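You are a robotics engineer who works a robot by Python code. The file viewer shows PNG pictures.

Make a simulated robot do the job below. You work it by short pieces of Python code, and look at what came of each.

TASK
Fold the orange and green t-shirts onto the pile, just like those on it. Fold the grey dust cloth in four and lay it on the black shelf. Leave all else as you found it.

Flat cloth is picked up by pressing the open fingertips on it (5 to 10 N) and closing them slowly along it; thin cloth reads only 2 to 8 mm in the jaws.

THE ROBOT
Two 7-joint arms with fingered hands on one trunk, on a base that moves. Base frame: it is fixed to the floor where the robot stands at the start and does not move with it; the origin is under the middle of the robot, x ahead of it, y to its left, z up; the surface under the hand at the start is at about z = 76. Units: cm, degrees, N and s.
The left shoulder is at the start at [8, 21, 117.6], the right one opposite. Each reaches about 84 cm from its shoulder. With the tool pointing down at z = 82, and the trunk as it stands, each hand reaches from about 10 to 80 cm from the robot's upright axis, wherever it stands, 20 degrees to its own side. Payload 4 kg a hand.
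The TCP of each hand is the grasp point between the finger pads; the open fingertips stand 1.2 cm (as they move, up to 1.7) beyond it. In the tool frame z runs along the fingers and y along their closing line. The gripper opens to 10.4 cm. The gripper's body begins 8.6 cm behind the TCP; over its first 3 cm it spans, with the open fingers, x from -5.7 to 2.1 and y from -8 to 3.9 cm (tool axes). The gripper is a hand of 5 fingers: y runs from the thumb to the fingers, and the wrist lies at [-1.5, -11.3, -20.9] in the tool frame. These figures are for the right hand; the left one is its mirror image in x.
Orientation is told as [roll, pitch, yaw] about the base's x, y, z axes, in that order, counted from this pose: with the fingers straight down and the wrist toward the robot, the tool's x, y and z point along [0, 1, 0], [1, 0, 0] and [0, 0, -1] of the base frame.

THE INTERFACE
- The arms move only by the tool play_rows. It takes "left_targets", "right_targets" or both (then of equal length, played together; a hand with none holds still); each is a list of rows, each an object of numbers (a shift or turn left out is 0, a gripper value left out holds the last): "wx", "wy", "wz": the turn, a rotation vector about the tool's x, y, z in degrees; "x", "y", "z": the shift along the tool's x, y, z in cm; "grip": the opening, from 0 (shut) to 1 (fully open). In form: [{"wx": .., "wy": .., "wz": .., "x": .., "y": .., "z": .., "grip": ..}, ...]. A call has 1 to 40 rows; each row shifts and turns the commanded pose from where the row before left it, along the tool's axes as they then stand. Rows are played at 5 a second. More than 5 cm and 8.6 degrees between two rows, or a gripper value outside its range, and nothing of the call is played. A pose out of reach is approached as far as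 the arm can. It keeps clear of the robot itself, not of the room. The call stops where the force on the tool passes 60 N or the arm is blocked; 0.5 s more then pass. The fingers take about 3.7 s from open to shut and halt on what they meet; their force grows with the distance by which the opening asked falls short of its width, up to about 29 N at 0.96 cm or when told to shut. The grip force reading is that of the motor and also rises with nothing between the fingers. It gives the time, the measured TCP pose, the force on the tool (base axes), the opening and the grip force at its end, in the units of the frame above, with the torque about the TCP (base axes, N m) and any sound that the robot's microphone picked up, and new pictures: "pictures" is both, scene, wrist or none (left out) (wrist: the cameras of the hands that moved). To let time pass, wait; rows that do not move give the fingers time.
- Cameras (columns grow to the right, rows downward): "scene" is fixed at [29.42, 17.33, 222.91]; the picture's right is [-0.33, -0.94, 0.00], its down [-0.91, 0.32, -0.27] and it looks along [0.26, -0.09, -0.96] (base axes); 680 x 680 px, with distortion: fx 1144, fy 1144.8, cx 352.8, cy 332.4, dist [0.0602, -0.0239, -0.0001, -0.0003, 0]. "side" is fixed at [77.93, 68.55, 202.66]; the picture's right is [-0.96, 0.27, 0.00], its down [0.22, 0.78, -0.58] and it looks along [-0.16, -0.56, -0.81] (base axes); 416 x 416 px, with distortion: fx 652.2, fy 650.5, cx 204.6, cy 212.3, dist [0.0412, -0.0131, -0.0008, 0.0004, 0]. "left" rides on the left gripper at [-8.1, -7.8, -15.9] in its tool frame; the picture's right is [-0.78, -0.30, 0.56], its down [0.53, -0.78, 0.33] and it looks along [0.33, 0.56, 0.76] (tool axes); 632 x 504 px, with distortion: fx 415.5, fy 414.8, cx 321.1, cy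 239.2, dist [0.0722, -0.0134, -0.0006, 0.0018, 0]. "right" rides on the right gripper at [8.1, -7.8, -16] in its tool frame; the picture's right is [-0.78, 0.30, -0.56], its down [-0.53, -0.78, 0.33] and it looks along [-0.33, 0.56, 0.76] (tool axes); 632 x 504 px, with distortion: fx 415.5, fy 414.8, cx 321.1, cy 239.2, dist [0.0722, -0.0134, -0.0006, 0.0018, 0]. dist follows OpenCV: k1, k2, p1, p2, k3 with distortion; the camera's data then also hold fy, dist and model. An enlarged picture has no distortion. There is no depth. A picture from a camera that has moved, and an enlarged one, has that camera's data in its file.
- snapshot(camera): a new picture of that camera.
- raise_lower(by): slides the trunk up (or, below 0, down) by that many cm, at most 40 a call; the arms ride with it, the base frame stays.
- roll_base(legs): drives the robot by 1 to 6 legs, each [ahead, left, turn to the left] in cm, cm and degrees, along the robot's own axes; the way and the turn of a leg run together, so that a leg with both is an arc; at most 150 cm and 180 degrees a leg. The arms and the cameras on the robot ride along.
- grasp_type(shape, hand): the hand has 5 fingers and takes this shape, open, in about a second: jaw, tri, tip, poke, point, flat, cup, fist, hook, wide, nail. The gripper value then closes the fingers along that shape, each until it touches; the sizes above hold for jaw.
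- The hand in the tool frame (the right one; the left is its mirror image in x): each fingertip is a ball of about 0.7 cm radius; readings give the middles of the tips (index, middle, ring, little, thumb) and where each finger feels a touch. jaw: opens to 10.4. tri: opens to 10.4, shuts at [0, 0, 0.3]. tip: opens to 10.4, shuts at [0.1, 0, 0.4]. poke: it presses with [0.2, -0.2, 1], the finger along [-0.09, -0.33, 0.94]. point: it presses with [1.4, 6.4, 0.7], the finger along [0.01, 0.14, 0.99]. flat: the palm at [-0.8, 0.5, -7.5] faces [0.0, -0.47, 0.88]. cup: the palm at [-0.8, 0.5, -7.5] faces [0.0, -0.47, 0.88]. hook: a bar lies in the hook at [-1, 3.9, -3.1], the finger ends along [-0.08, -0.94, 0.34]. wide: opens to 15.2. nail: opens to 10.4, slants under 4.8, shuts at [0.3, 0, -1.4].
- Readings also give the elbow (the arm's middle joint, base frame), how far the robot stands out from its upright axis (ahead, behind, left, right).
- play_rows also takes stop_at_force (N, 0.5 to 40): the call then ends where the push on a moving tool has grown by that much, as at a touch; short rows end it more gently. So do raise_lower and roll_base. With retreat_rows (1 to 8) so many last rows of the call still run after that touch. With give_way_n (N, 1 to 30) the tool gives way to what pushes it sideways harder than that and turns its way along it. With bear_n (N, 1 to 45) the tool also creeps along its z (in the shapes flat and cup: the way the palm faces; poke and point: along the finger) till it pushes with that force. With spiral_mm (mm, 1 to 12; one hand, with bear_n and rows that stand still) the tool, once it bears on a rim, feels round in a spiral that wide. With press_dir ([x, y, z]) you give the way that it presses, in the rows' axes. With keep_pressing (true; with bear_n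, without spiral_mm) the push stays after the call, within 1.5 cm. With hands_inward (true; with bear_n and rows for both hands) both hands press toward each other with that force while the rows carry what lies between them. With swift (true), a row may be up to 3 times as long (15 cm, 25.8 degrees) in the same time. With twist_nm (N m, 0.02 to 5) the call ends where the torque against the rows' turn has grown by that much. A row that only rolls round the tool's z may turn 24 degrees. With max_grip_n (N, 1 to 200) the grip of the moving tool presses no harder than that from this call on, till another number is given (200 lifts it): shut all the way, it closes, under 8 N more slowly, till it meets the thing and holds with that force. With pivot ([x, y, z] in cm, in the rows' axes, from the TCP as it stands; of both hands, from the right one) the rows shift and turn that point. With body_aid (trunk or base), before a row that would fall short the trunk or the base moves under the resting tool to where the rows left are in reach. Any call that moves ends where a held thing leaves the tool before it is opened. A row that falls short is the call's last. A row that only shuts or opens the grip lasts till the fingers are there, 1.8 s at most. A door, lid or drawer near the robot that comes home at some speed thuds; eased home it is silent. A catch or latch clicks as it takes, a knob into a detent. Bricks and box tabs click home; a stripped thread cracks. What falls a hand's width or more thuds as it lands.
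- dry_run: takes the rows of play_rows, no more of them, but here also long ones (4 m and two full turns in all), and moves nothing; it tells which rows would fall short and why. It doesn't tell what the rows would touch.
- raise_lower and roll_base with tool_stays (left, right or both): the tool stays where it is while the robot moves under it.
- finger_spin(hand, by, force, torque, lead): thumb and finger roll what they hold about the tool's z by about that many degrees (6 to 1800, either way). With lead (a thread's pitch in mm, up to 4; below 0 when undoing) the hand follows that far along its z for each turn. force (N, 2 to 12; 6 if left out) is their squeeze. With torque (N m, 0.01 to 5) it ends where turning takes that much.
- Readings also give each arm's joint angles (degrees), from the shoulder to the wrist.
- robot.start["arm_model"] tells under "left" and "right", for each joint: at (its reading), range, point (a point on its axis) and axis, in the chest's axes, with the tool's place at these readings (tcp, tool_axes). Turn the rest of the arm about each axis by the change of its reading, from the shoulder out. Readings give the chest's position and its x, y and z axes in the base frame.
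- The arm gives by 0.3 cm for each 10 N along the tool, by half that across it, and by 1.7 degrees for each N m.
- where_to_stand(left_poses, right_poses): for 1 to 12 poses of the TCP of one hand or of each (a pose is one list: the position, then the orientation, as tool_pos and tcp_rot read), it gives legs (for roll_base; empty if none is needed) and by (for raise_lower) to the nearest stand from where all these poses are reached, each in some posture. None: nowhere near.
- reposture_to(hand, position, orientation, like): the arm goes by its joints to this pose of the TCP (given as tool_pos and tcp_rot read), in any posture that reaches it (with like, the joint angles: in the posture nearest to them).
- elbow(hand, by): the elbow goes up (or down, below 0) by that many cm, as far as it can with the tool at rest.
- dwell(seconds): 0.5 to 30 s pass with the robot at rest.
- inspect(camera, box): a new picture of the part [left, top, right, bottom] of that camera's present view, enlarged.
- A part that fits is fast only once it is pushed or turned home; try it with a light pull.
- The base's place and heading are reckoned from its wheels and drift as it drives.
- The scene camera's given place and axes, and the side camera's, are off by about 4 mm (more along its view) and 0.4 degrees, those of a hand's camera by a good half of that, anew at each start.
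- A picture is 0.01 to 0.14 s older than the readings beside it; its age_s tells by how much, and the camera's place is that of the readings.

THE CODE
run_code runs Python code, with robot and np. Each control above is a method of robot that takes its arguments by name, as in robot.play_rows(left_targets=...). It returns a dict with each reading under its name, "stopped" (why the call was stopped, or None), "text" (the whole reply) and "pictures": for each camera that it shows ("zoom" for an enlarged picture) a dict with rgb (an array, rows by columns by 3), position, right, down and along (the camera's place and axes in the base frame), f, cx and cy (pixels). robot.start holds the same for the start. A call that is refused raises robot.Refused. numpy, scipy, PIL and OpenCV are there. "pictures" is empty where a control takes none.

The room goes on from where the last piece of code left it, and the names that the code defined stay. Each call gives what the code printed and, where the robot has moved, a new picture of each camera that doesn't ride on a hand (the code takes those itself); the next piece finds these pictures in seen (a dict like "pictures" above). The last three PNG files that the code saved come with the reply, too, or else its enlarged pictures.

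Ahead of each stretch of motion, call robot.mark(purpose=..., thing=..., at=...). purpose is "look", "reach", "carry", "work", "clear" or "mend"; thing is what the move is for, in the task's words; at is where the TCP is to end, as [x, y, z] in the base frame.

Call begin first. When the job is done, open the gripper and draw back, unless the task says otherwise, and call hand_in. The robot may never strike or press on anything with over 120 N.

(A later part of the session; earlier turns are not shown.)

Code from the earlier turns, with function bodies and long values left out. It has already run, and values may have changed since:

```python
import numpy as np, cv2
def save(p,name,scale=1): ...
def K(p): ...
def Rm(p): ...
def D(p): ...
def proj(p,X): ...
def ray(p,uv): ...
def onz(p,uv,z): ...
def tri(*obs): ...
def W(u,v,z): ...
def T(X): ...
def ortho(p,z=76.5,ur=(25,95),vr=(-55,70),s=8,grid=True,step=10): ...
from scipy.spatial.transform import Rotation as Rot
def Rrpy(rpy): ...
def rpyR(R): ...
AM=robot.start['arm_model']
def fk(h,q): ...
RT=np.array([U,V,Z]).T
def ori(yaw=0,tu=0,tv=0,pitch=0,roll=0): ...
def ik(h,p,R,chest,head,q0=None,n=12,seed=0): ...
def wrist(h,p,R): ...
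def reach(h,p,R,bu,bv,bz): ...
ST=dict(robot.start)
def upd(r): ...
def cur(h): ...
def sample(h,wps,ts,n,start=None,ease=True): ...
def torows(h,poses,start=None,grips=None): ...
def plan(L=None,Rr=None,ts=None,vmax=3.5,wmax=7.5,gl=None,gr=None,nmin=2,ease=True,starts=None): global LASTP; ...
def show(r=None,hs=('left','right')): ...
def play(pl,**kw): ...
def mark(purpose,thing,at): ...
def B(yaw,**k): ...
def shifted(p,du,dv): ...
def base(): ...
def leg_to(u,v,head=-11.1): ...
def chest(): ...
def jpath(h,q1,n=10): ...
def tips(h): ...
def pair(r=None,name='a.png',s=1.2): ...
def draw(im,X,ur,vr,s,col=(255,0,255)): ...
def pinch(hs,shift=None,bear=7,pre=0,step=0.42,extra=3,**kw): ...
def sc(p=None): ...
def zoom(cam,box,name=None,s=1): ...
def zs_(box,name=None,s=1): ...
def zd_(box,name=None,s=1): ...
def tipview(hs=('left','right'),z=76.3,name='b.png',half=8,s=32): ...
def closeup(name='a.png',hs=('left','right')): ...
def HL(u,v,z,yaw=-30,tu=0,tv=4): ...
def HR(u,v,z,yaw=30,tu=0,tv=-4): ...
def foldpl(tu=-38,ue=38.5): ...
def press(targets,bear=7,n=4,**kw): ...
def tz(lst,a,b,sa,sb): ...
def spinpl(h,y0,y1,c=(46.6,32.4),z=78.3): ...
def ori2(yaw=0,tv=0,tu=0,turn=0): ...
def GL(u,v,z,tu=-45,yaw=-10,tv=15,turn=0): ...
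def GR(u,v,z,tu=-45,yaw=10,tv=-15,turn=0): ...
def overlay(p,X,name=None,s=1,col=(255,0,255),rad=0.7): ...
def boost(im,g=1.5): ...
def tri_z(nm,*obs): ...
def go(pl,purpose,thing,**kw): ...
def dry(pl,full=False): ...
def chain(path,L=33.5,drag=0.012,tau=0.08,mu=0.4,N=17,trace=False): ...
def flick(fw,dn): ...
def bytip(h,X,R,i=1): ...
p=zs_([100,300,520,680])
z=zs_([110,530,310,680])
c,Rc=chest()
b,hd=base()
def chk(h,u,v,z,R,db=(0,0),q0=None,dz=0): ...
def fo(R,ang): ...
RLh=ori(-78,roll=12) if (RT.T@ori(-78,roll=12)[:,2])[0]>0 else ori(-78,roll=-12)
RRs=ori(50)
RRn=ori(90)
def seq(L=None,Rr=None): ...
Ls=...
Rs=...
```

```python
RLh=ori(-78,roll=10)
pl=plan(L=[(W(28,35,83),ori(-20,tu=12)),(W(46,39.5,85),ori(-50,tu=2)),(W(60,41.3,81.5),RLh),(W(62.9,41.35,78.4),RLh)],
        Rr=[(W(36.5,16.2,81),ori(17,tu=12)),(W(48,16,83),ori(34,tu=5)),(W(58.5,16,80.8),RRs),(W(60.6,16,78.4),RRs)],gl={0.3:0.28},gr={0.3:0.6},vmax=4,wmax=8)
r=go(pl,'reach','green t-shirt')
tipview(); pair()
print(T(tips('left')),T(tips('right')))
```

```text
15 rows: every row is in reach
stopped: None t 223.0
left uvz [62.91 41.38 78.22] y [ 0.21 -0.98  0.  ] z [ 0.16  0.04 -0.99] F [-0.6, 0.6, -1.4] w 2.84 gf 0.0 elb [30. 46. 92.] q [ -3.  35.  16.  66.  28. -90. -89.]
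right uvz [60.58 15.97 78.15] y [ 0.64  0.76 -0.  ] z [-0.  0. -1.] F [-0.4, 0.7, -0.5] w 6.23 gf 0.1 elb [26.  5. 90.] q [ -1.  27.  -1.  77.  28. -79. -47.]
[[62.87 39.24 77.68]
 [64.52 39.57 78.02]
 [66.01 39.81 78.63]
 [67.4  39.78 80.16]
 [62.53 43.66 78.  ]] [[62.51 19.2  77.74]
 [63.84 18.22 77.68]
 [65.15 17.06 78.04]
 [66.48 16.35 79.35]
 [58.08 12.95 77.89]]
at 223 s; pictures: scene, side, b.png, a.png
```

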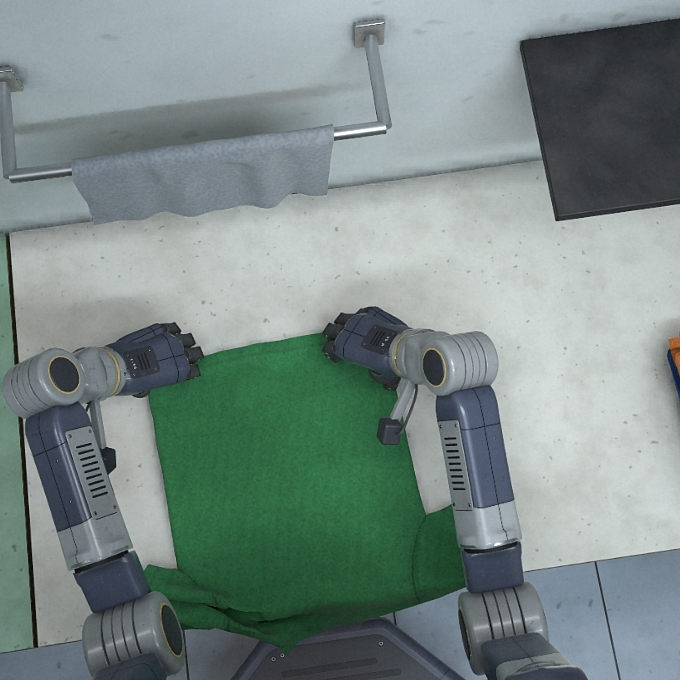

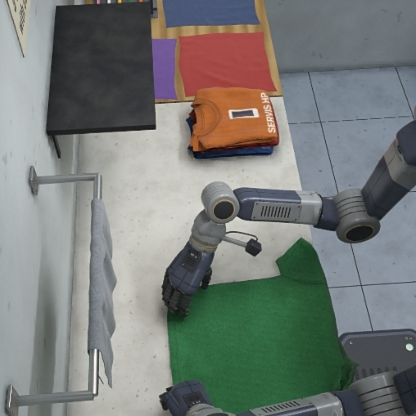

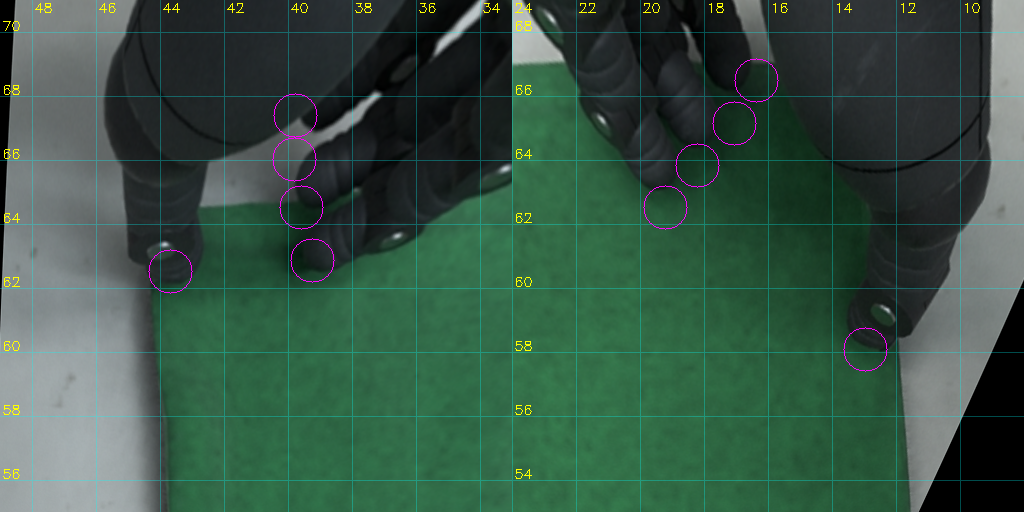

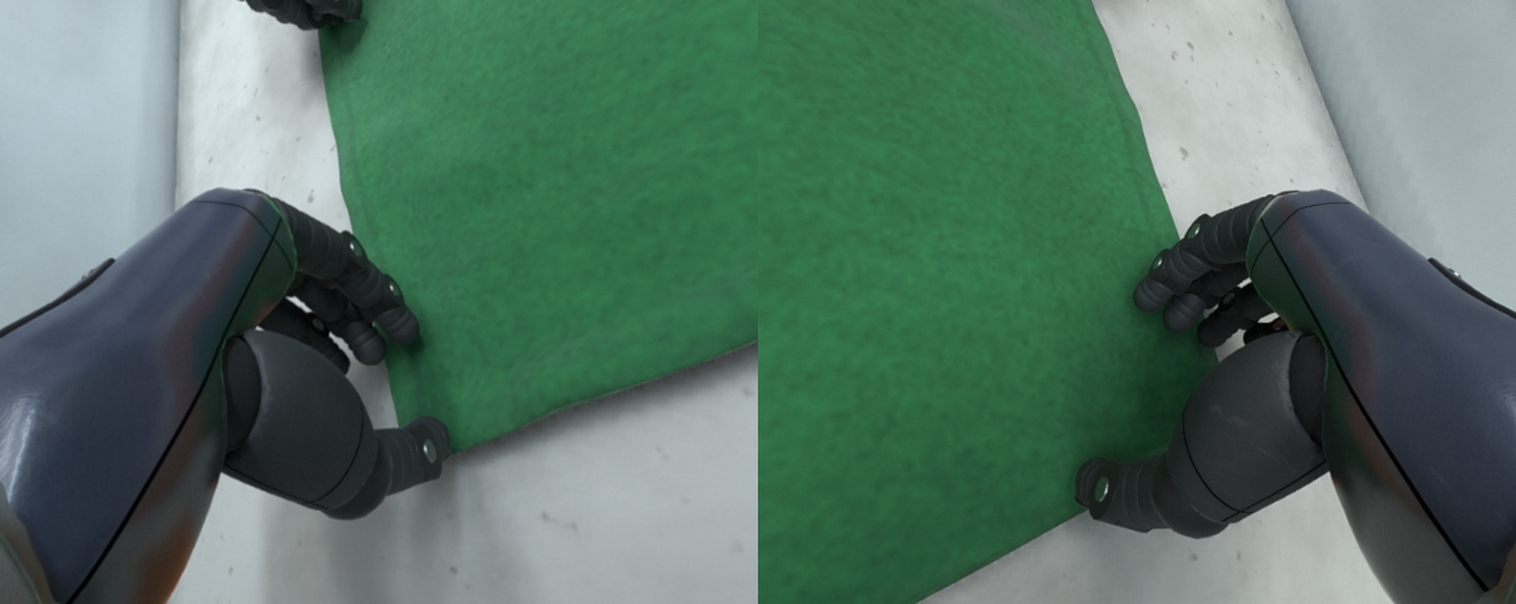

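```python
mark('reach','green t-shirt',W(63,39.9,77.3))
r=press({'left':W(62.95,41.2,77.6),'right':W(60.6,16,77.6)},bear=7,n=3,max_grip_n=12)
r=pinch(['left'],{'left':1.3},max_grip_n=12)
closeup(hs=('left','right'))
```

```text
stopped: None t 224.3
left uvz [63.08 41.12 77.35] y [ 0.21 -0.98  0.01] z [ 0.17  0.03 -0.99] F [-1.9, 0.3, 8.2] w 2.84 gf 0.0 elb [30. 46. 92.] q [ -3.  36.  16.  64.  28. -88. -90.]
right uvz [60.62 16.02 77.35] y [0.65 0.76 0.01] z [ 0.  0. -1.] F [-2.0, -0.7, 8.5] w 6.28 gf 0.0 elb [25.  5. 90.] q [ -1.  26.  -1.  76.  28. -77. -48.]
stopped: None t 226.6
left uvz [63.4  39.97 77.28] y [ 0.21 -0.98  0.01] z [ 0.17  0.03 -0.99] F [-0.5, 4.0, 7.5] w 0.94 gf 11.5 elb [30. 45. 92.] q [ -4.  36.  15.  63.  28. -87. -89.]
left [[-0.57, 0.91, 0.28], [1.17, 1.15, 0.32], [2.73, 0.77, -0.05], [4.31, 0.98, -1.19], [-0.02, -0.52, 0.14]] {}
at 227 s; pictures: scene, side, a.png
```

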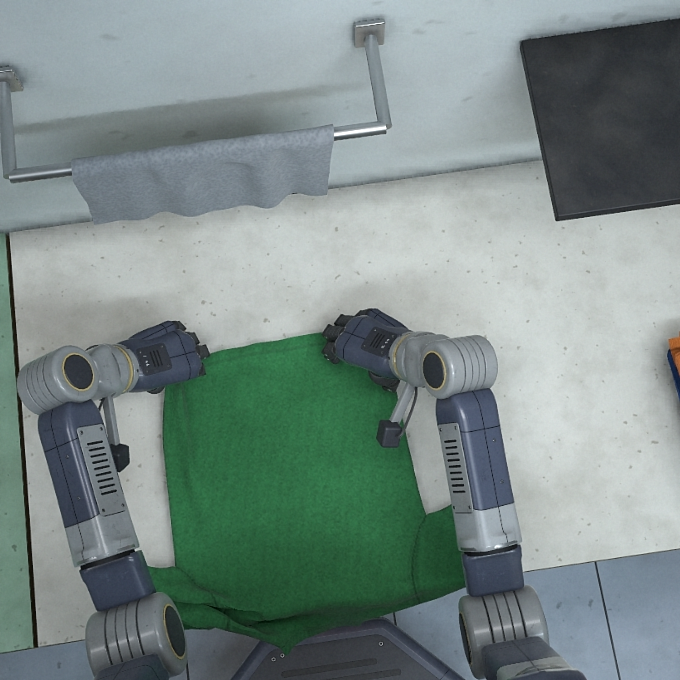

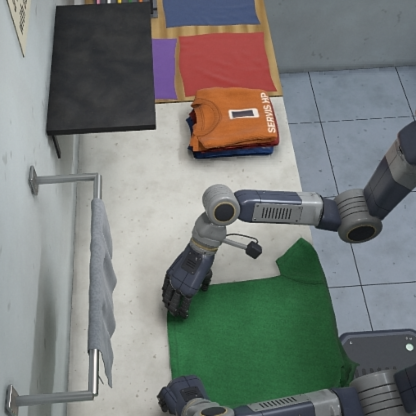

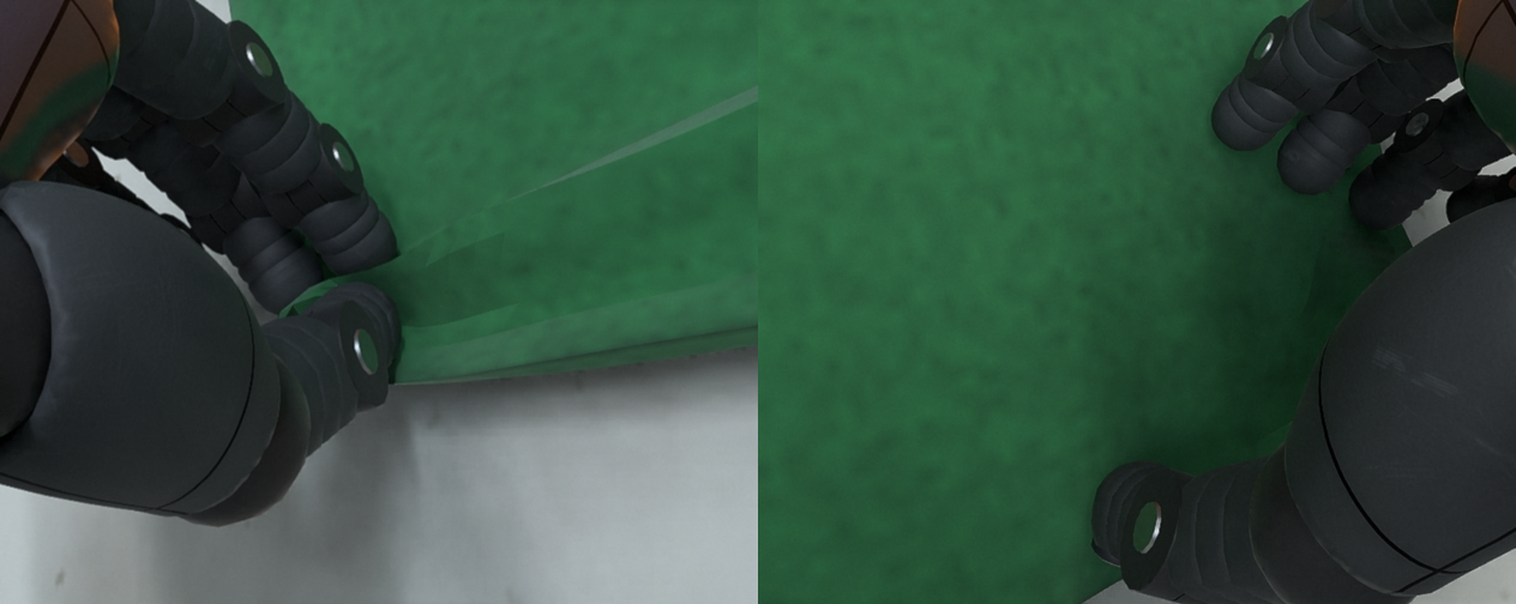

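```python
pl=plan(L=[(W(70.6,38.6,77.35),RLh)],Rr=[(W(66.4,14.7,77.4),RRs)],vmax=1.2)
r=go(pl,'work','green t-shirt',bear_n=4)
p=zs_([100,260,520,660]); save(ortho(p,76.6,(24,78),(-4,56),16,step=5),'a.png')
z=zs_([100,480,310,660],'b.png',1.5)
```

```text
8 rows: every row is in reach
stopped: None t 228.8
left uvz [70.56 38.56 77.33] y [ 0.21 -0.98 -0.01] z [ 0.17  0.04 -0.98] F [-1.3, 1.9, 1.8] w 0.85 gf 12.4 elb [36. 46. 97.] q [ -2.  51.  14.  38.  26. -77. -92.]
right uvz [66.42 14.74 77.43] y [ 0.63  0.77 -0.01] z [-0. -0. -1.] F [-1.9, 1.9, 4.7] w 6.34 gf 0.0 elb [31.  5. 93.] q [  0.  38.  -1.  59.  29. -74. -53.]
at 229 s; pictures: scene, side, a.png, b.png
```

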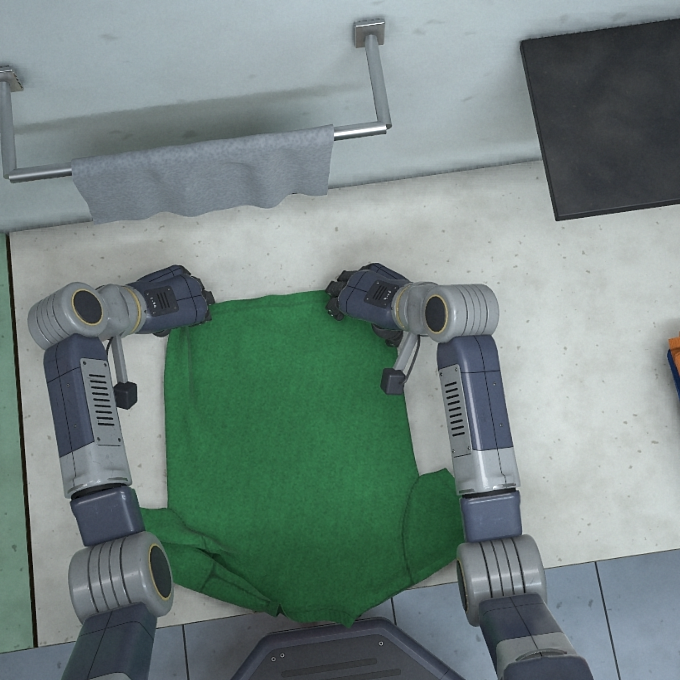

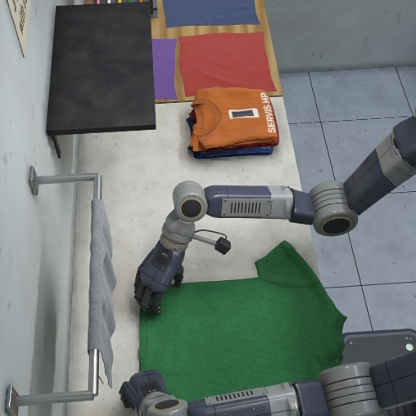

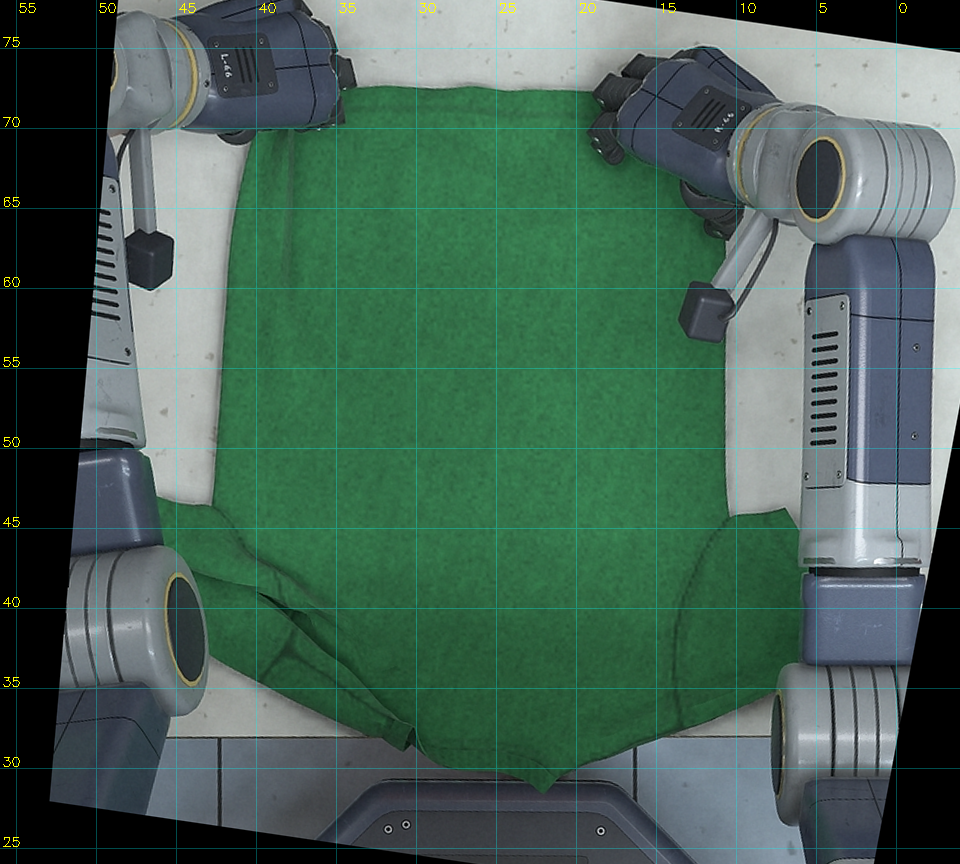

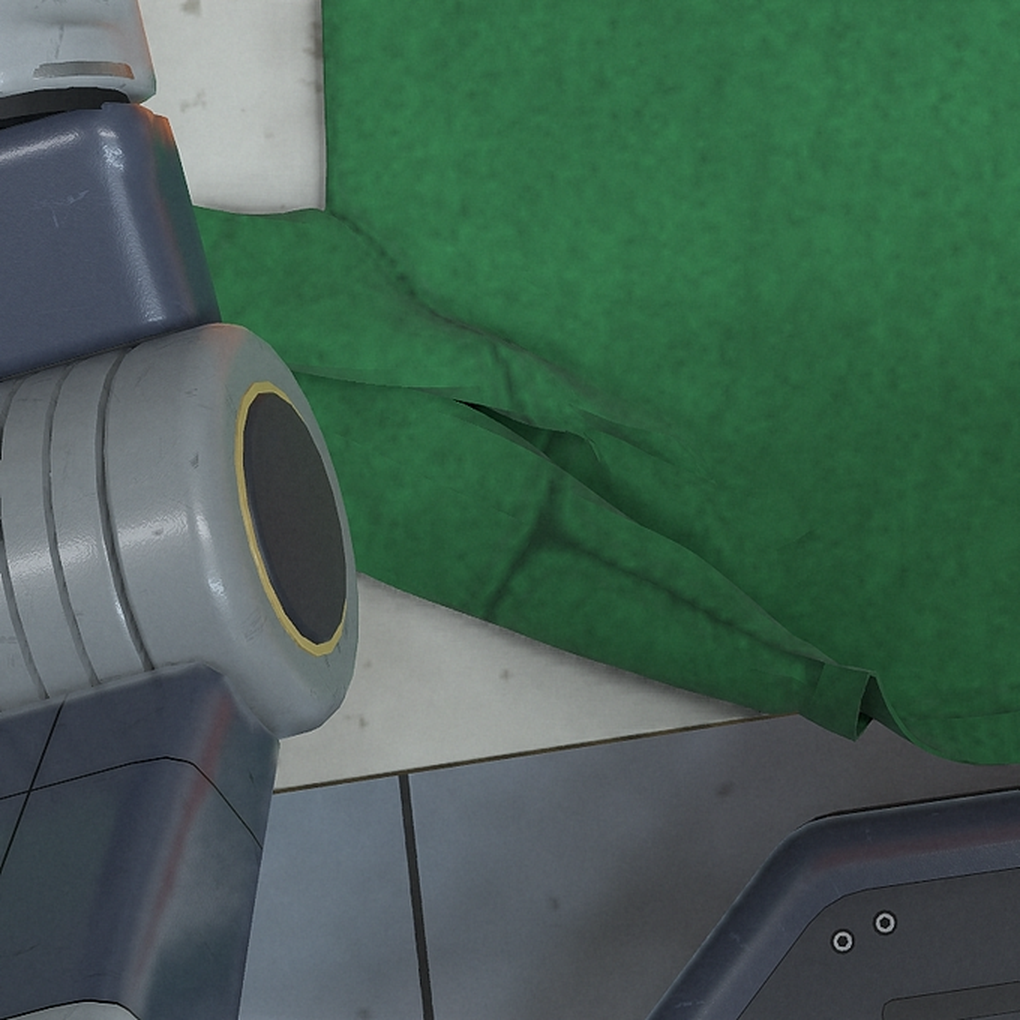

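```python
mark('reach','green t-shirt',cur('left')[0])
r=upd(robot.elbow(hand='left',by=7)); show(r,['left'])
z=zs_([100,470,310,660],'b.png',1.5); save(ortho(z,77.2,(28,52),(28,54),36,step=2),'a.png')
```

```text
stopped: None t 231.0
left uvz [70.59 38.53 77.34] y [ 0.21 -0.98 -0.  ] z [ 0.17  0.04 -0.98] F [0.7, 1.3, 2.4] w 0.77 gf 12.2 elb [ 39.  37. 104.] q [ -18.   64.   78.   38.  -25.  -77. -111.]
at 231 s; pictures: scene, side, b.png, a.png
```

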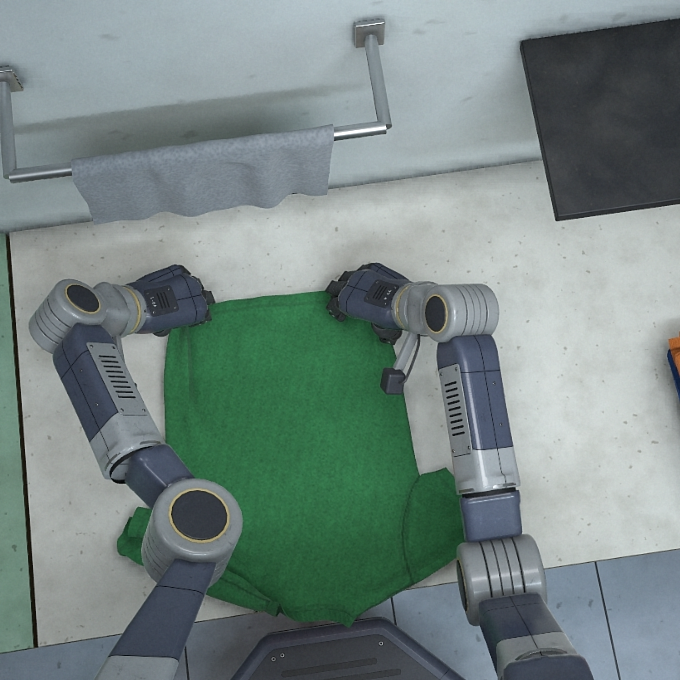

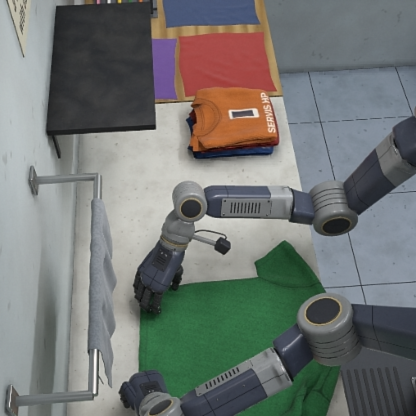

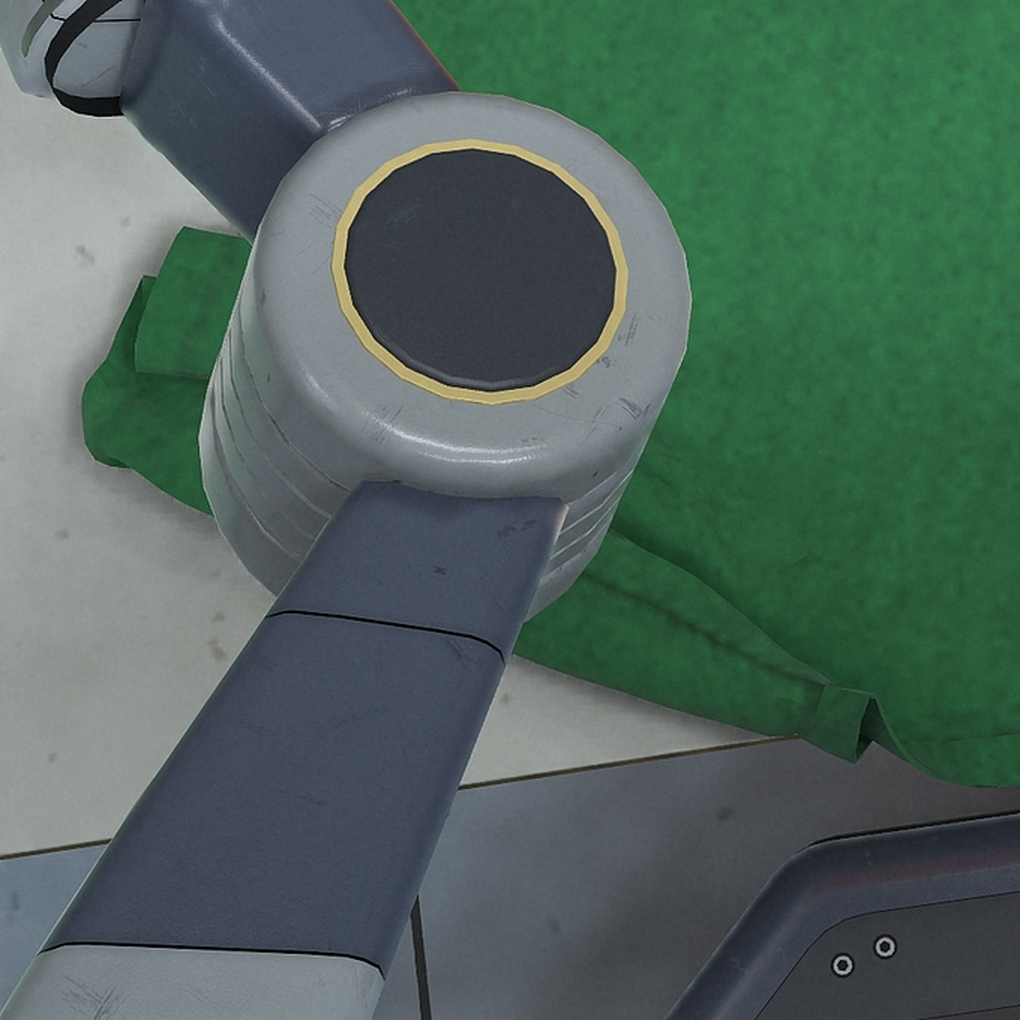

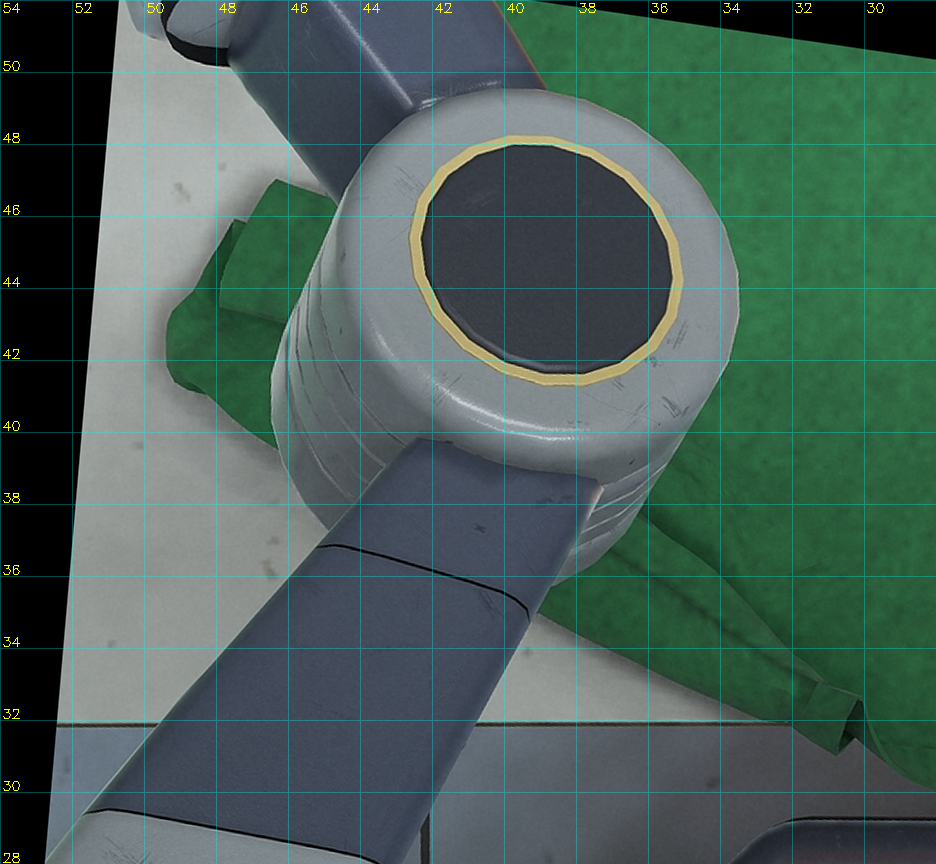

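```python
mark('mend','green t-shirt',cur('left')[0])
r=upd(robot.elbow(hand='left',by=-9)); show(r,['left']); print(r['text'][:200])
c,Rc=chest(); p,R,pts,_=fk('left',np.array(ST['left_joint angles'],float)); print([T(Rc@pts[i]+c) for i in (1,3,5)])
```

```text
stopped: None t 232.7
left uvz [70.57 38.53 77.37] y [ 0.21 -0.98 -0.01] z [ 0.17  0.04 -0.98] F [-1.3, 0.6, 2.1] w 0.7 gf 11.6 elb [36. 44. 98.] q [ -6.  52.  24.  38.  18. -78. -94.]
time_s: 232.7
left_tool_pos: [76.67, 24.22, 77.37]
left_tcp_rot: [10.1, 0.4, -89.0]
left_contact_force: [-1.3, 0.6, 2.1]
left_torque: [-0.38, 0.18, -0.05]
left_grip_width: 0.7
left_finger_force: 11.6

[array([ 13.88,  47.12, 117.68]), array([36.13, 43.95, 97.7 ]), array([65.76, 48.94, 98.49])]
at 233 s; pictures: scene, side
```

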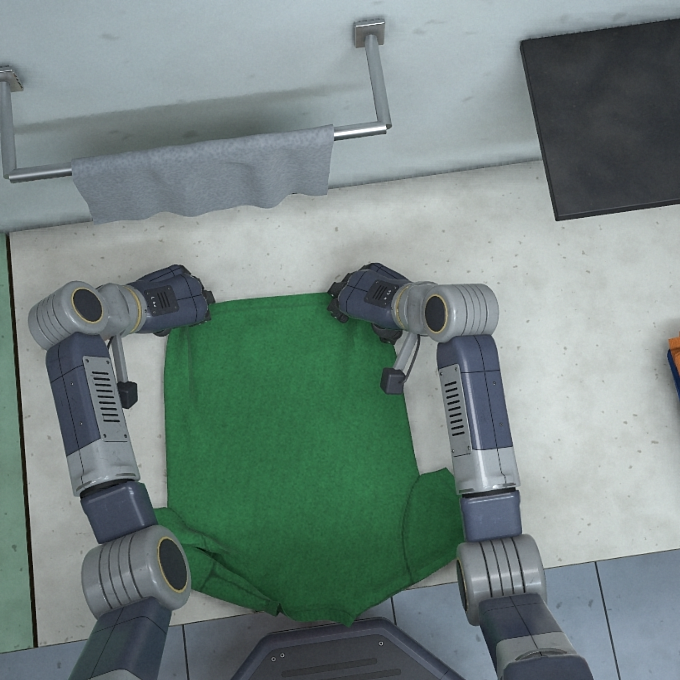

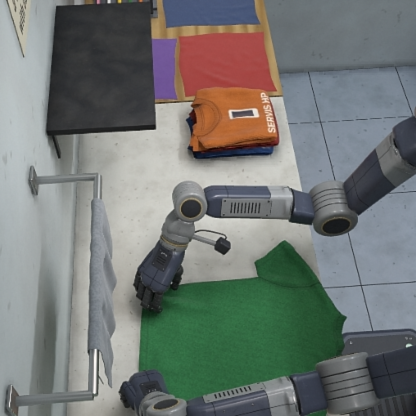

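```python
def seq(L=None,Rr=None,quiet=False):
    out={}
    if L is not None: out['left_targets']=torows('left',L)
    if Rr is not None: out['right_targets']=torows('right',Rr)
    r=robot.dry_run(**out); t=' | '.join(l for l in r['text'].split('\n') if 'fingertips' not in l)
    if not quiet: print(t[:330])
    return t
def trial(du,dv,tl=0,lean=10,lean2=18,yr=90):
    Wd=lambda u,v,z: W(u-du,v-dv,z)
    R1=fo(ori(-78,roll=lean),-tl); R2=ori(-78,roll=lean2); Rn=ori(yr)
    Ls=[(Wd(70.6,38.5,77.4),RLh),(Wd(70.6,38.5,77.6),R1),(Wd(70.6,38.5,77.6),R1),(Wd(70.6,38.5,77.6),R1),(Wd(70.6,38.5,77.6),R1),(Wd(70.6,35,81),fo(R2,22)),(Wd(70.6,31,78.8),fo(R2,48)),(Wd(70.6,23,79),fo(R2,0))]
    Rs=[(W(55,14.7,84),ori(55)),(Wd(42,36,81),ori(62,roll=-10)),(Wd(40,40,77.5),ori(62,roll=-10)),(Wd(34,43,77.5),ori(62,roll=-10)),(Wd(40,50,77.3),Rn),(Wd(40,35,88),fo(Rn,22)),(Wd(40,20,80.4),fo(Rn,42)),(Wd(40,13,79),Rn)]
    print((du,dv,tl,lean,yr),end=' '); return seq(Ls,Rs)
print((RT.T@ori(62,roll=-10)[:,2]).round(2))
for a in [(0,0,0),(0,0,20,22),(3,8,0),(3,8,12,14),(4,12,0),(4,12,12,14),(4,15,0),(5,15,10)]: trial(*a)
```

```text
[ 0.15 -0.08 -0.98]
(0, 0, 0, 10, 90) right hand would fall short: row 5, 6, 7 (row 5: the arm would meet the other arm; short by 4.8 cm and 15.0 degrees; another posture of the arm reaches the last pose; with body_aid the robot looks for a place from which the rows are in reach)
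(0, 0, 20, 22, 90) right hand would fall short: row 5, 6 (row 5: the arm would meet the other arm; short by 7.8 cm and 25.0 degrees; another posture of the arm reaches the last pose; with body_aid the robot looks for a place from which the rows are in reach)
(3, 8, 0, 10, 90) right hand would fall short: row 5 (row 5: the arm would meet the other arm; short by 2.9 cm and 9.0 degrees; another posture of the arm reaches the last pose; with body_aid the robot looks for a place from which the rows are in reach)
(3, 8, 12, 14, 90) right hand would fall short: row 5, 7 (row 5: the arm would meet the other arm; short by 4.8 cm and 15.0 degrees; another posture of the arm reaches the last pose; with body_aid the robot looks for a place from which the rows are in reach)
(4, 12, 0, 10, 90) left hand would fall short: row 7 (row 7: joint 4 at its end (1 is at the shoulder); short by 0.4 cm and 2.0 degrees; another posture of the arm reaches the last pose; with body_aid the robot looks for a place from which the rows are in reach)
(4, 12, 12, 14, 90) left hand would fall short: row 7 (row 7: joint 4 at its end (1 is at the shoulder); short by 0.4 cm and 2.0 degrees; another posture of the arm reaches the last pose; with body_aid the robot looks for a place from which the rows are in reach)
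(4, 15, 0, 10, 90) left hand would fall short: row 7, 8 (row 7: joint 4 at its end (1 is at the shoulder); short by 1.2 cm and 7.0 degrees; the last pose is in reach with the trunk moved by 5.0 cm; with body_aid the robot looks for a place from which the rows are in reach)
(5, 15, 10, 10, 90) left hand would fall short: row 7, 8 (row 7: joint 4 at its end (1 is at the shoulder); short by 0.9 cm and 5.0 degrees; the last pose is in reach with the trunk moved by 5.0 cm; with body_aid the robot looks for a place from which the rows are in reach)
at 233 s; pictures: scene, side
```

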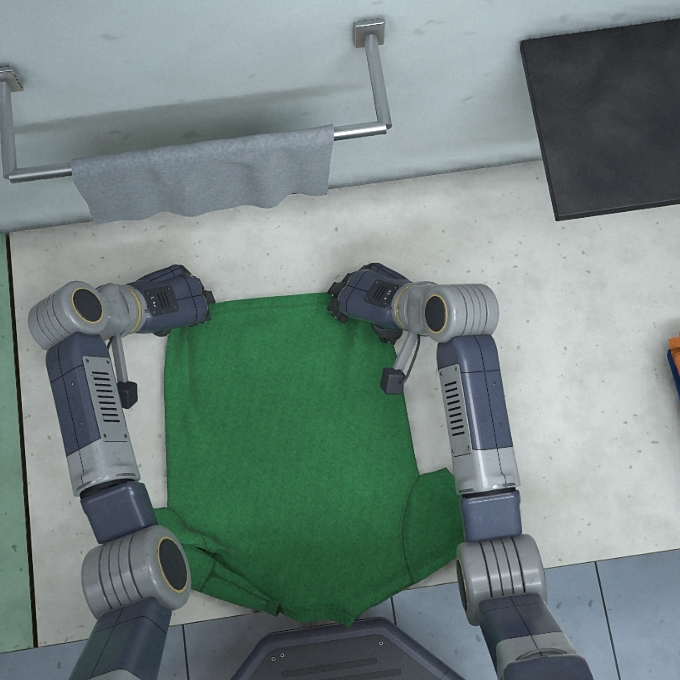

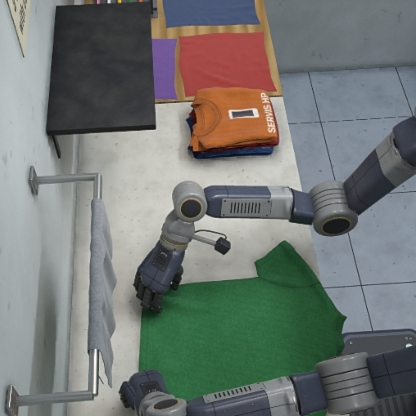

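```python
RS=ori(62,roll=-12)
pl=plan(Rr=[(W(64.5,15.5,80.5),RRs),(W(52,27,84),ori(56,roll=-6)),(W(41.5,38.5,82.2),RS),(W(40,40.3,80.8),RS)],gr={0.3:0.38},vmax=4,wmax=8)
r=go(pl,'reach','green t-shirt')
b=robot.snapshot(camera='right')['pictures']['right']; save(b['rgb'],'a.png',1.8)
tipview(('right',),z=77.3,half=11,s=36)
print(T(tips('right')))
```

```text
14 rows: right hand would fall short: row 14 (row 14: the arm would meet the other arm; short by 0.7 cm and 0.0 degrees; the last pose is in reach with the trunk moved by 5.0 cm; with body_aid the robot looks for a place from which the rows are in reach)
Traceback (most recent call last):
  File "code109", line 3, in <module>
    r=go(pl,'reach','green t-shirt')
  File "code72", line 5, in go
    if 'every row' not in r['text']: raise RuntimeError('not in reach')
                                     ^^^^^^^^^^^^^^^^^^^^^^^^^^^^^^^^^^
RuntimeError: not in reach
at 233 s; pictures: scene, side
```

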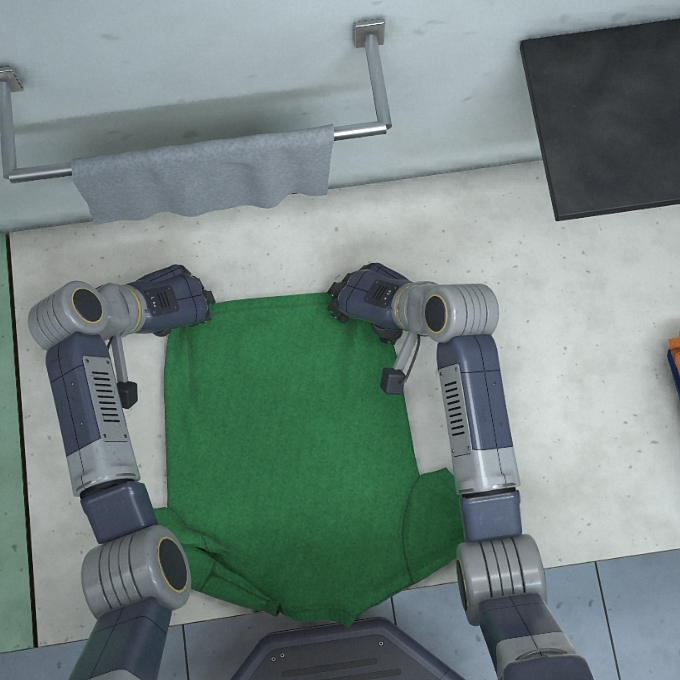

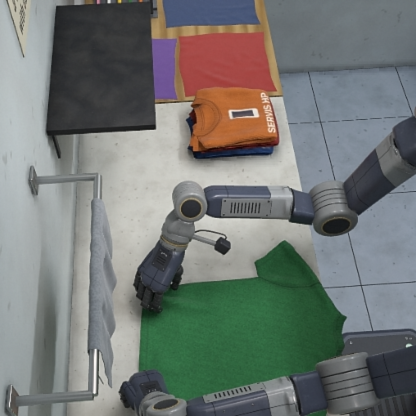

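```python
def trial(du,dv,yl=-68,lean2=20,tilt=44,yr=95,vt=50.5):
    Wd=lambda u,v,z: W(u-du,v-dv,z)
    R1=RLh; R2=ori(yl,roll=lean2); Rn=ori(yr)
    Ls=[(Wd(70.6,38.5,77.8),RLh)]*6+[(Wd(70.6,35,81),fo(R2,22)),(Wd(70.6,31,78.8),fo(R2,tilt)),(Wd(70.6,23,79),fo(R2,0))]
    Rs=[(W(55,14.7,84),ori(55)),(Wd(40,40.3,81),RS),(Wd(40,40,77.5),RS),(Wd(34,43,77.5),RS),(Wd(40,vt,79.5),Rn),(Wd(40,vt,77.3),Rn),(Wd(40,35,88),fo(Rn,22)),(Wd(40,20,80.4),fo(Rn,42)),(Wd(40,13,79),Rn)]
    print((du,dv,yl,lean2,tilt,yr),end=' '); return seq(Ls,Rs)
for a in [(1,10),(1,12),(2,12),(3,12),(3,14),(2,14)]: trial(*a)
for a in [(1,10),(1,12),(2,12)]: trial(*a,yr=110)
```

```text
(1, 10, -68, 20, 44, 95) right hand would fall short: row 5, 6 (row 5: the arm would meet the other arm; short by 4.0 cm and 14.0 degrees; another posture of the arm reaches the last pose; with body_aid the robot looks for a place from which the rows are in reach)
(1, 12, -68, 20, 44, 95) left hand would fall short: row 8 (row 8: joint 4 at its end (1 is at the shoulder); short by 0.7 cm and 3.0 degrees; another posture of the arm reaches the last pose; with body_aid the robot looks for a place from which the rows are in reach)
(2, 12, -68, 20, 44, 95) right hand would fall short: row 5 (row 5: the arm would meet the other arm; short by 2.6 cm and 9.0 degrees; another posture of the arm reaches the last pose; with body_aid the robot looks for a place from which the rows are in reach)
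(3, 12, -68, 20, 44, 95) right hand would fall short: row 5, 6 (row 5: the arm would meet the other arm; short by 2.8 cm and 10.0 degrees; another posture of the arm reaches the last pose; with body_aid the robot looks for a place from which the rows are in reach)
(3, 14, -68, 20, 44, 95) left hand would fall short: row 8 (row 8: joint 4 at its end (1 is at the shoulder); short by 0.5 cm and 2.0 degrees; the last pose is in reach with the trunk moved by -15.0 cm; with body_aid the robot looks for a place from which the rows are in reach)
(2, 14, -68, 20, 44, 95) left hand would fall short: row 8, 9 (row 8: joint 4 at its end (1 is at the shoulder); short by 0.9 cm and 4.0 degrees; the last pose is in reach with the trunk moved by -15.0 cm; with body_aid the robot looks for a place from which the rows are in reach)
(1, 10, -68, 20, 44, 110) right hand would fall short: row 5 (row 5: the arm would meet the other arm; short by 3.9 cm and 19.0 degrees; another posture of the arm reaches the last pose; with body_aid the robot looks for a place from which the rows are in reach)
(1, 12, -68, 20, 44, 110) left hand would fall short: row 8 (row 8: joint 4 at its end (1 is at the shoulder); short by 0.7 cm and 3.0 degrees; another posture of the arm reaches the last pose; with body_aid the robot looks for a place from which the rows are in reach)
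(2, 12, -68, 20, 44, 110) every row is in reach
at 233 s; pictures: scene, side
```

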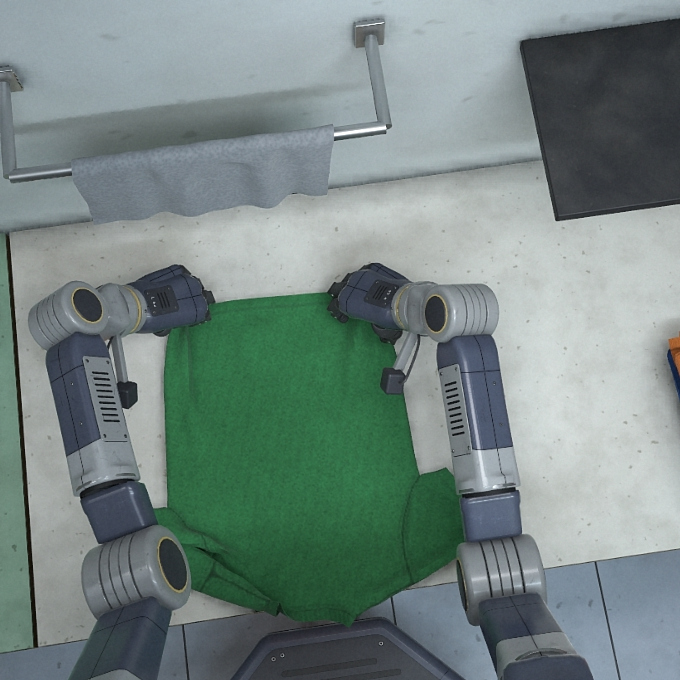

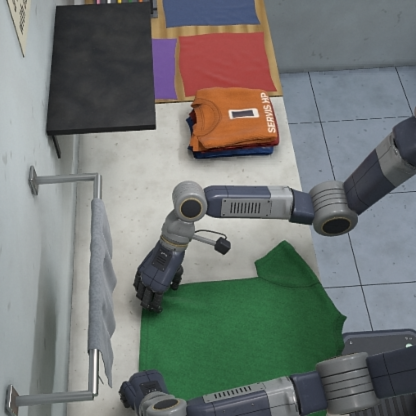

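```python
def simq(h,q0,poses,cc=None,Rc=None,wt=None):
    if cc is None: cc,Rc=chest()
    q=np.array(q0,float); wt=np.ones(7) if wt is None else np.array(wt,float)
    p0,R0_,_,_=fk(h,q)
    for X,R in poses:
        pt=Rc.T@(X-cc); Rt=Rc.T@R
        for it in range(400):
            p,Rq,pts,ax=fk(h,q); e=np.r_[pt-p,Rot.from_matrix(Rt@Rq.T).as_rotvec()*30]
            n=np.linalg.norm(e)
            if n<0.01: break
            if n>0.5: e*=0.5/n
            J=np.array([np.r_[np.cross(ax[i],p-pts[i]),30*ax[i]] for i in range(7)]).T*wt
            q+=np.degrees(wt*(J.T@np.linalg.solve(J@J.T+0.05*np.eye(6),e)))
    p,Rq,pts,ax=fk(h,q); P=[T(Rc@pts[i]+cc) for i in (1,3,5)]
    return q,P
q0=[-30,-35,-15,135,-16,-79,28]
ps=[(W(28,35,83),ori(-20,tu=12)),(W(46,39.5,85),ori(-50,tu=2)),(W(60,41.3,81.5),RLh),(W(62.9,41.35,78.4),RLh)]
q,P=simq('left',q0,ps); print(q.round(0),P[1],'real [-3 35 16 66 28 -90 -89] (30,46,92)')
q0=ST['left_joint angles']
for yl,ro,ti in [(-78,20,0),(-78,20,15),(-78,20,30),(-60,10,0),(-60,10,20),(-95,20,0),(-95,25,20),(-45,0,20)]:
    q,P=simq('left',q0,[(W(70.6,38.5,77.9),fo(ori(yl,roll=ro),ti))]); print(yl,ro,ti,q.round(0),'elb',P[1].round(1),'wr',P[2].round(1),'off',round(P[1][1]-(P[0][1]+P[2][1])/2,1))
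```

```text
[ -3.  36.  17.  65.  27. -90. -90.] [29.91 45.55 92.29] real [-3 35 16 66 28 -90 -89] (30,46,92)
-78 20 0 [ -9.  44.  24.  51.  21. -74. -99.] elb [33.2 43.1 95. ] wr [62.6 48.4 98.1] off -4.7
-78 20 15 [-13.  45.  17.  52.   8. -72. -91.] elb [33.  42.2 95. ] wr [62.6 42.8 99.9] off -2.8
-78 20 30 [-16.  46.   9.  50.  -5. -72. -82.] elb [33.3 41.3 95.5] wr [ 62.6  37.  100.3] off -0.8
-60 10 0 [-11.  46.  26.  50.  14. -72. -76.] elb [33.6 42.3 95.5] wr [63.1 47.2 98.8] off -4.9
-60 10 20 [-16.  47.  16.  50.  -4. -70. -65.] elb [33.4 41.  95.7] wr [ 63.1  39.6 100.5] off -2.4
-95 20 0 [  -4.   52.   22.   37.   24.  -81. -116.] elb [36.3 44.8 97.8] wr [65.9 50.3 98.1] off -3.9
-95 25 20 [ -10.   48.   13.   48.   11.  -78. -108.] elb [34.4 42.9 96.1] wr [ 64.1  43.  100.4] off -2.1
-45 0 20 [-16.  48.  19.  48.  -7. -69. -48.] elb [33.9 40.5 96.2] wr [ 63.6  39.9 100.7] off -3.0
at 233 s; pictures: none, as the robot has not moved
```

```python
def trial(du,dv,y1=-78,l1=10,yl=-68,lean2=24,tilt=42,yr=105,vt=50.8):
    Wd=lambda u,v,z: W(u-du,v-dv,z)
    R1=ori(y1,roll=l1); R2=ori(yl,roll=lean2); Rn=ori(yr); RS=ori(yr-10,roll=-8)
    Ls=[(Wd(70.6,38.5,77.8),RLh)]+[(Wd(70.6,38.5,77.8),R1)]*5+[(Wd(70.6,35,81),fo(R2,22)),(Wd(70.6,31,78.8),fo(R2,tilt)),(Wd(70.6,23,79),fo(R2,0))]
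    Rs=[(W(60,14.7,82),ori(65)),(Wd(41,42,81),RS),(Wd(40.5,42.5,77.5),RS),(Wd(34,45.5,77.5),RS),(Wd(40,vt,79.5),Rn),(Wd(40,vt,77.3),Rn),(Wd(40,35,88),fo(Rn,22)),(Wd(40,20,80.4),fo(Rn,42)),(Wd(40,13,79),Rn)]
    print((du,dv,y1,l1,yr),end=' '); t=seq(Ls,Rs,True); print(t[:150])
for a in [(0,0,-82,3),(0,6,-82,3),(0,8,-80,5),(1,10,-80,5),(1,10),(1,12),(2,12),(2,12,-80,5),(2,14)]: trial(*a)
```

```text
(0, 0, -82, 3, 105) right hand would fall short: row 5 (row 5: the arm would meet the other arm; short by 1.4 cm and 2.0 degrees; another posture of the arm reaches the l
(0, 6, -82, 3, 105) right hand would fall short: row 5 (row 5: the arm would meet the other arm; short by 2.6 cm and 4.0 degrees; another posture of the arm reaches the l
(0, 8, -80, 5, 105) right hand would fall short: row 5 (row 5: the arm would meet the other arm; short by 2.6 cm and 4.0 degrees; another posture of the arm reaches the l
(1, 10, -80, 5, 105) right hand would fall short: row 5 (row 5: the arm would meet the other arm; short by 1.2 cm and 2.0 degrees; another posture of the arm reaches the l
(1, 10, -78, 10, 105) right hand would fall short: row 5, 6 (row 5: the arm would meet the other arm; short by 4.5 cm and 7.0 degrees; another posture of the arm reaches th
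(1, 12, -78, 10, 105) every row is in reach
(2, 12, -78, 10, 105) every row is in reach
(2, 12, -80, 5, 105) every row is in reach
(2, 14, -78, 10, 105) left hand would fall short: row 8 (row 8: joint 4 at its end (1 is at the shoulder); short by 0.3 cm and 1.0 degrees; the last pose is in reach with t
at 233 s; pictures: scene, side
```

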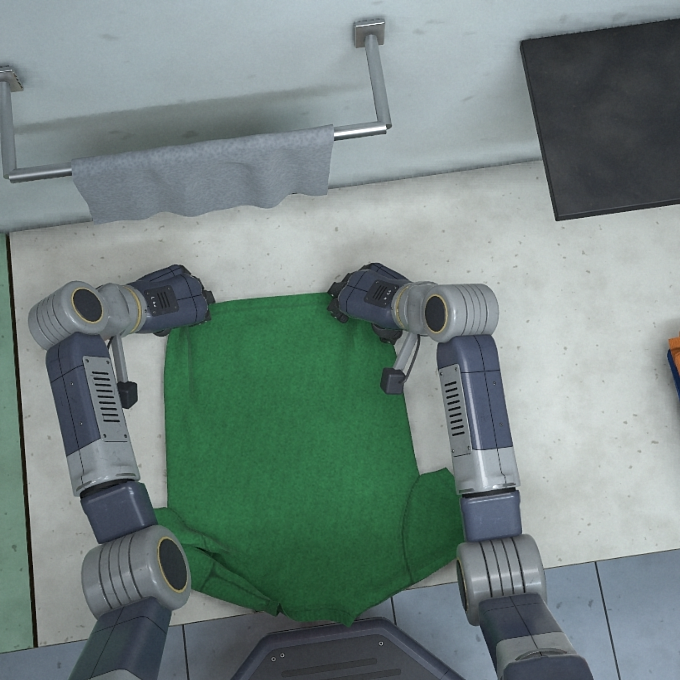

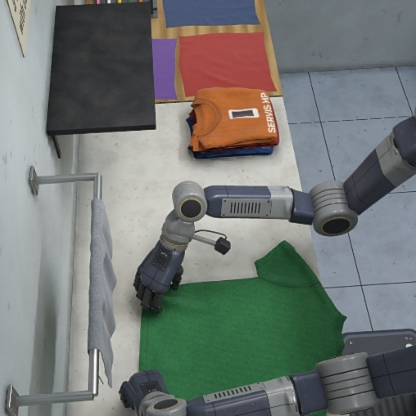

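```python
RS=ori(95,roll=-8); R1=ori(-82,roll=3)
pl=plan(L=[(W(70.6,38.5,77.5),RLh),(W(70.6,38.5,77.6),R1),(W(70.6,38.5,77.6),R1),(W(70.6,38.5,77.6),R1)],
        Rr=[(W(64.5,15.5,80.5),ori(54)),(W(52,27,83),ori(76,roll=-4)),(W(42.5,39,81.8),RS),(W(41,42,80.6),RS)],gr={0.3:0.3},vmax=4,wmax=8)
r=go(pl,'reach','green t-shirt')
b=robot.snapshot(camera='right')['pictures']['right']; save(b['rgb'],'a.png',1.8)
tipview(('right',),z=77.3,half=12,s=36)
print(T(tips('right')))
```

```text
14 rows: every row is in reach
stopped: None t 236.6
left uvz [70.48 38.57 77.44] y [ 0.14 -0.99  0.  ] z [ 0.05  0.   -1.  ] F [-1.2, 1.2, -2.2] w 0.7 gf 11.7 elb [ 39.  46. 102.] q [ -1.  61.  22.  21.  18. -79. -96.]
right uvz [41.   42.11 80.58] y [-0.08  1.   -0.  ] z [ 0.13  0.01 -0.99] F [-0.3, 0.0, -0.1] w 3.26 gf 0.1 elb [23.  9. 89.] q [-28.  23. -22.  89.  29. -78. -45.]
[[40.28 44.32 80.08]
 [42.02 44.49 80.33]
 [43.57 44.74 80.86]
 [44.8  44.89 82.32]
 [41.26 39.84 80.31]]
at 237 s; pictures: scene, side, a.png, b.png
```

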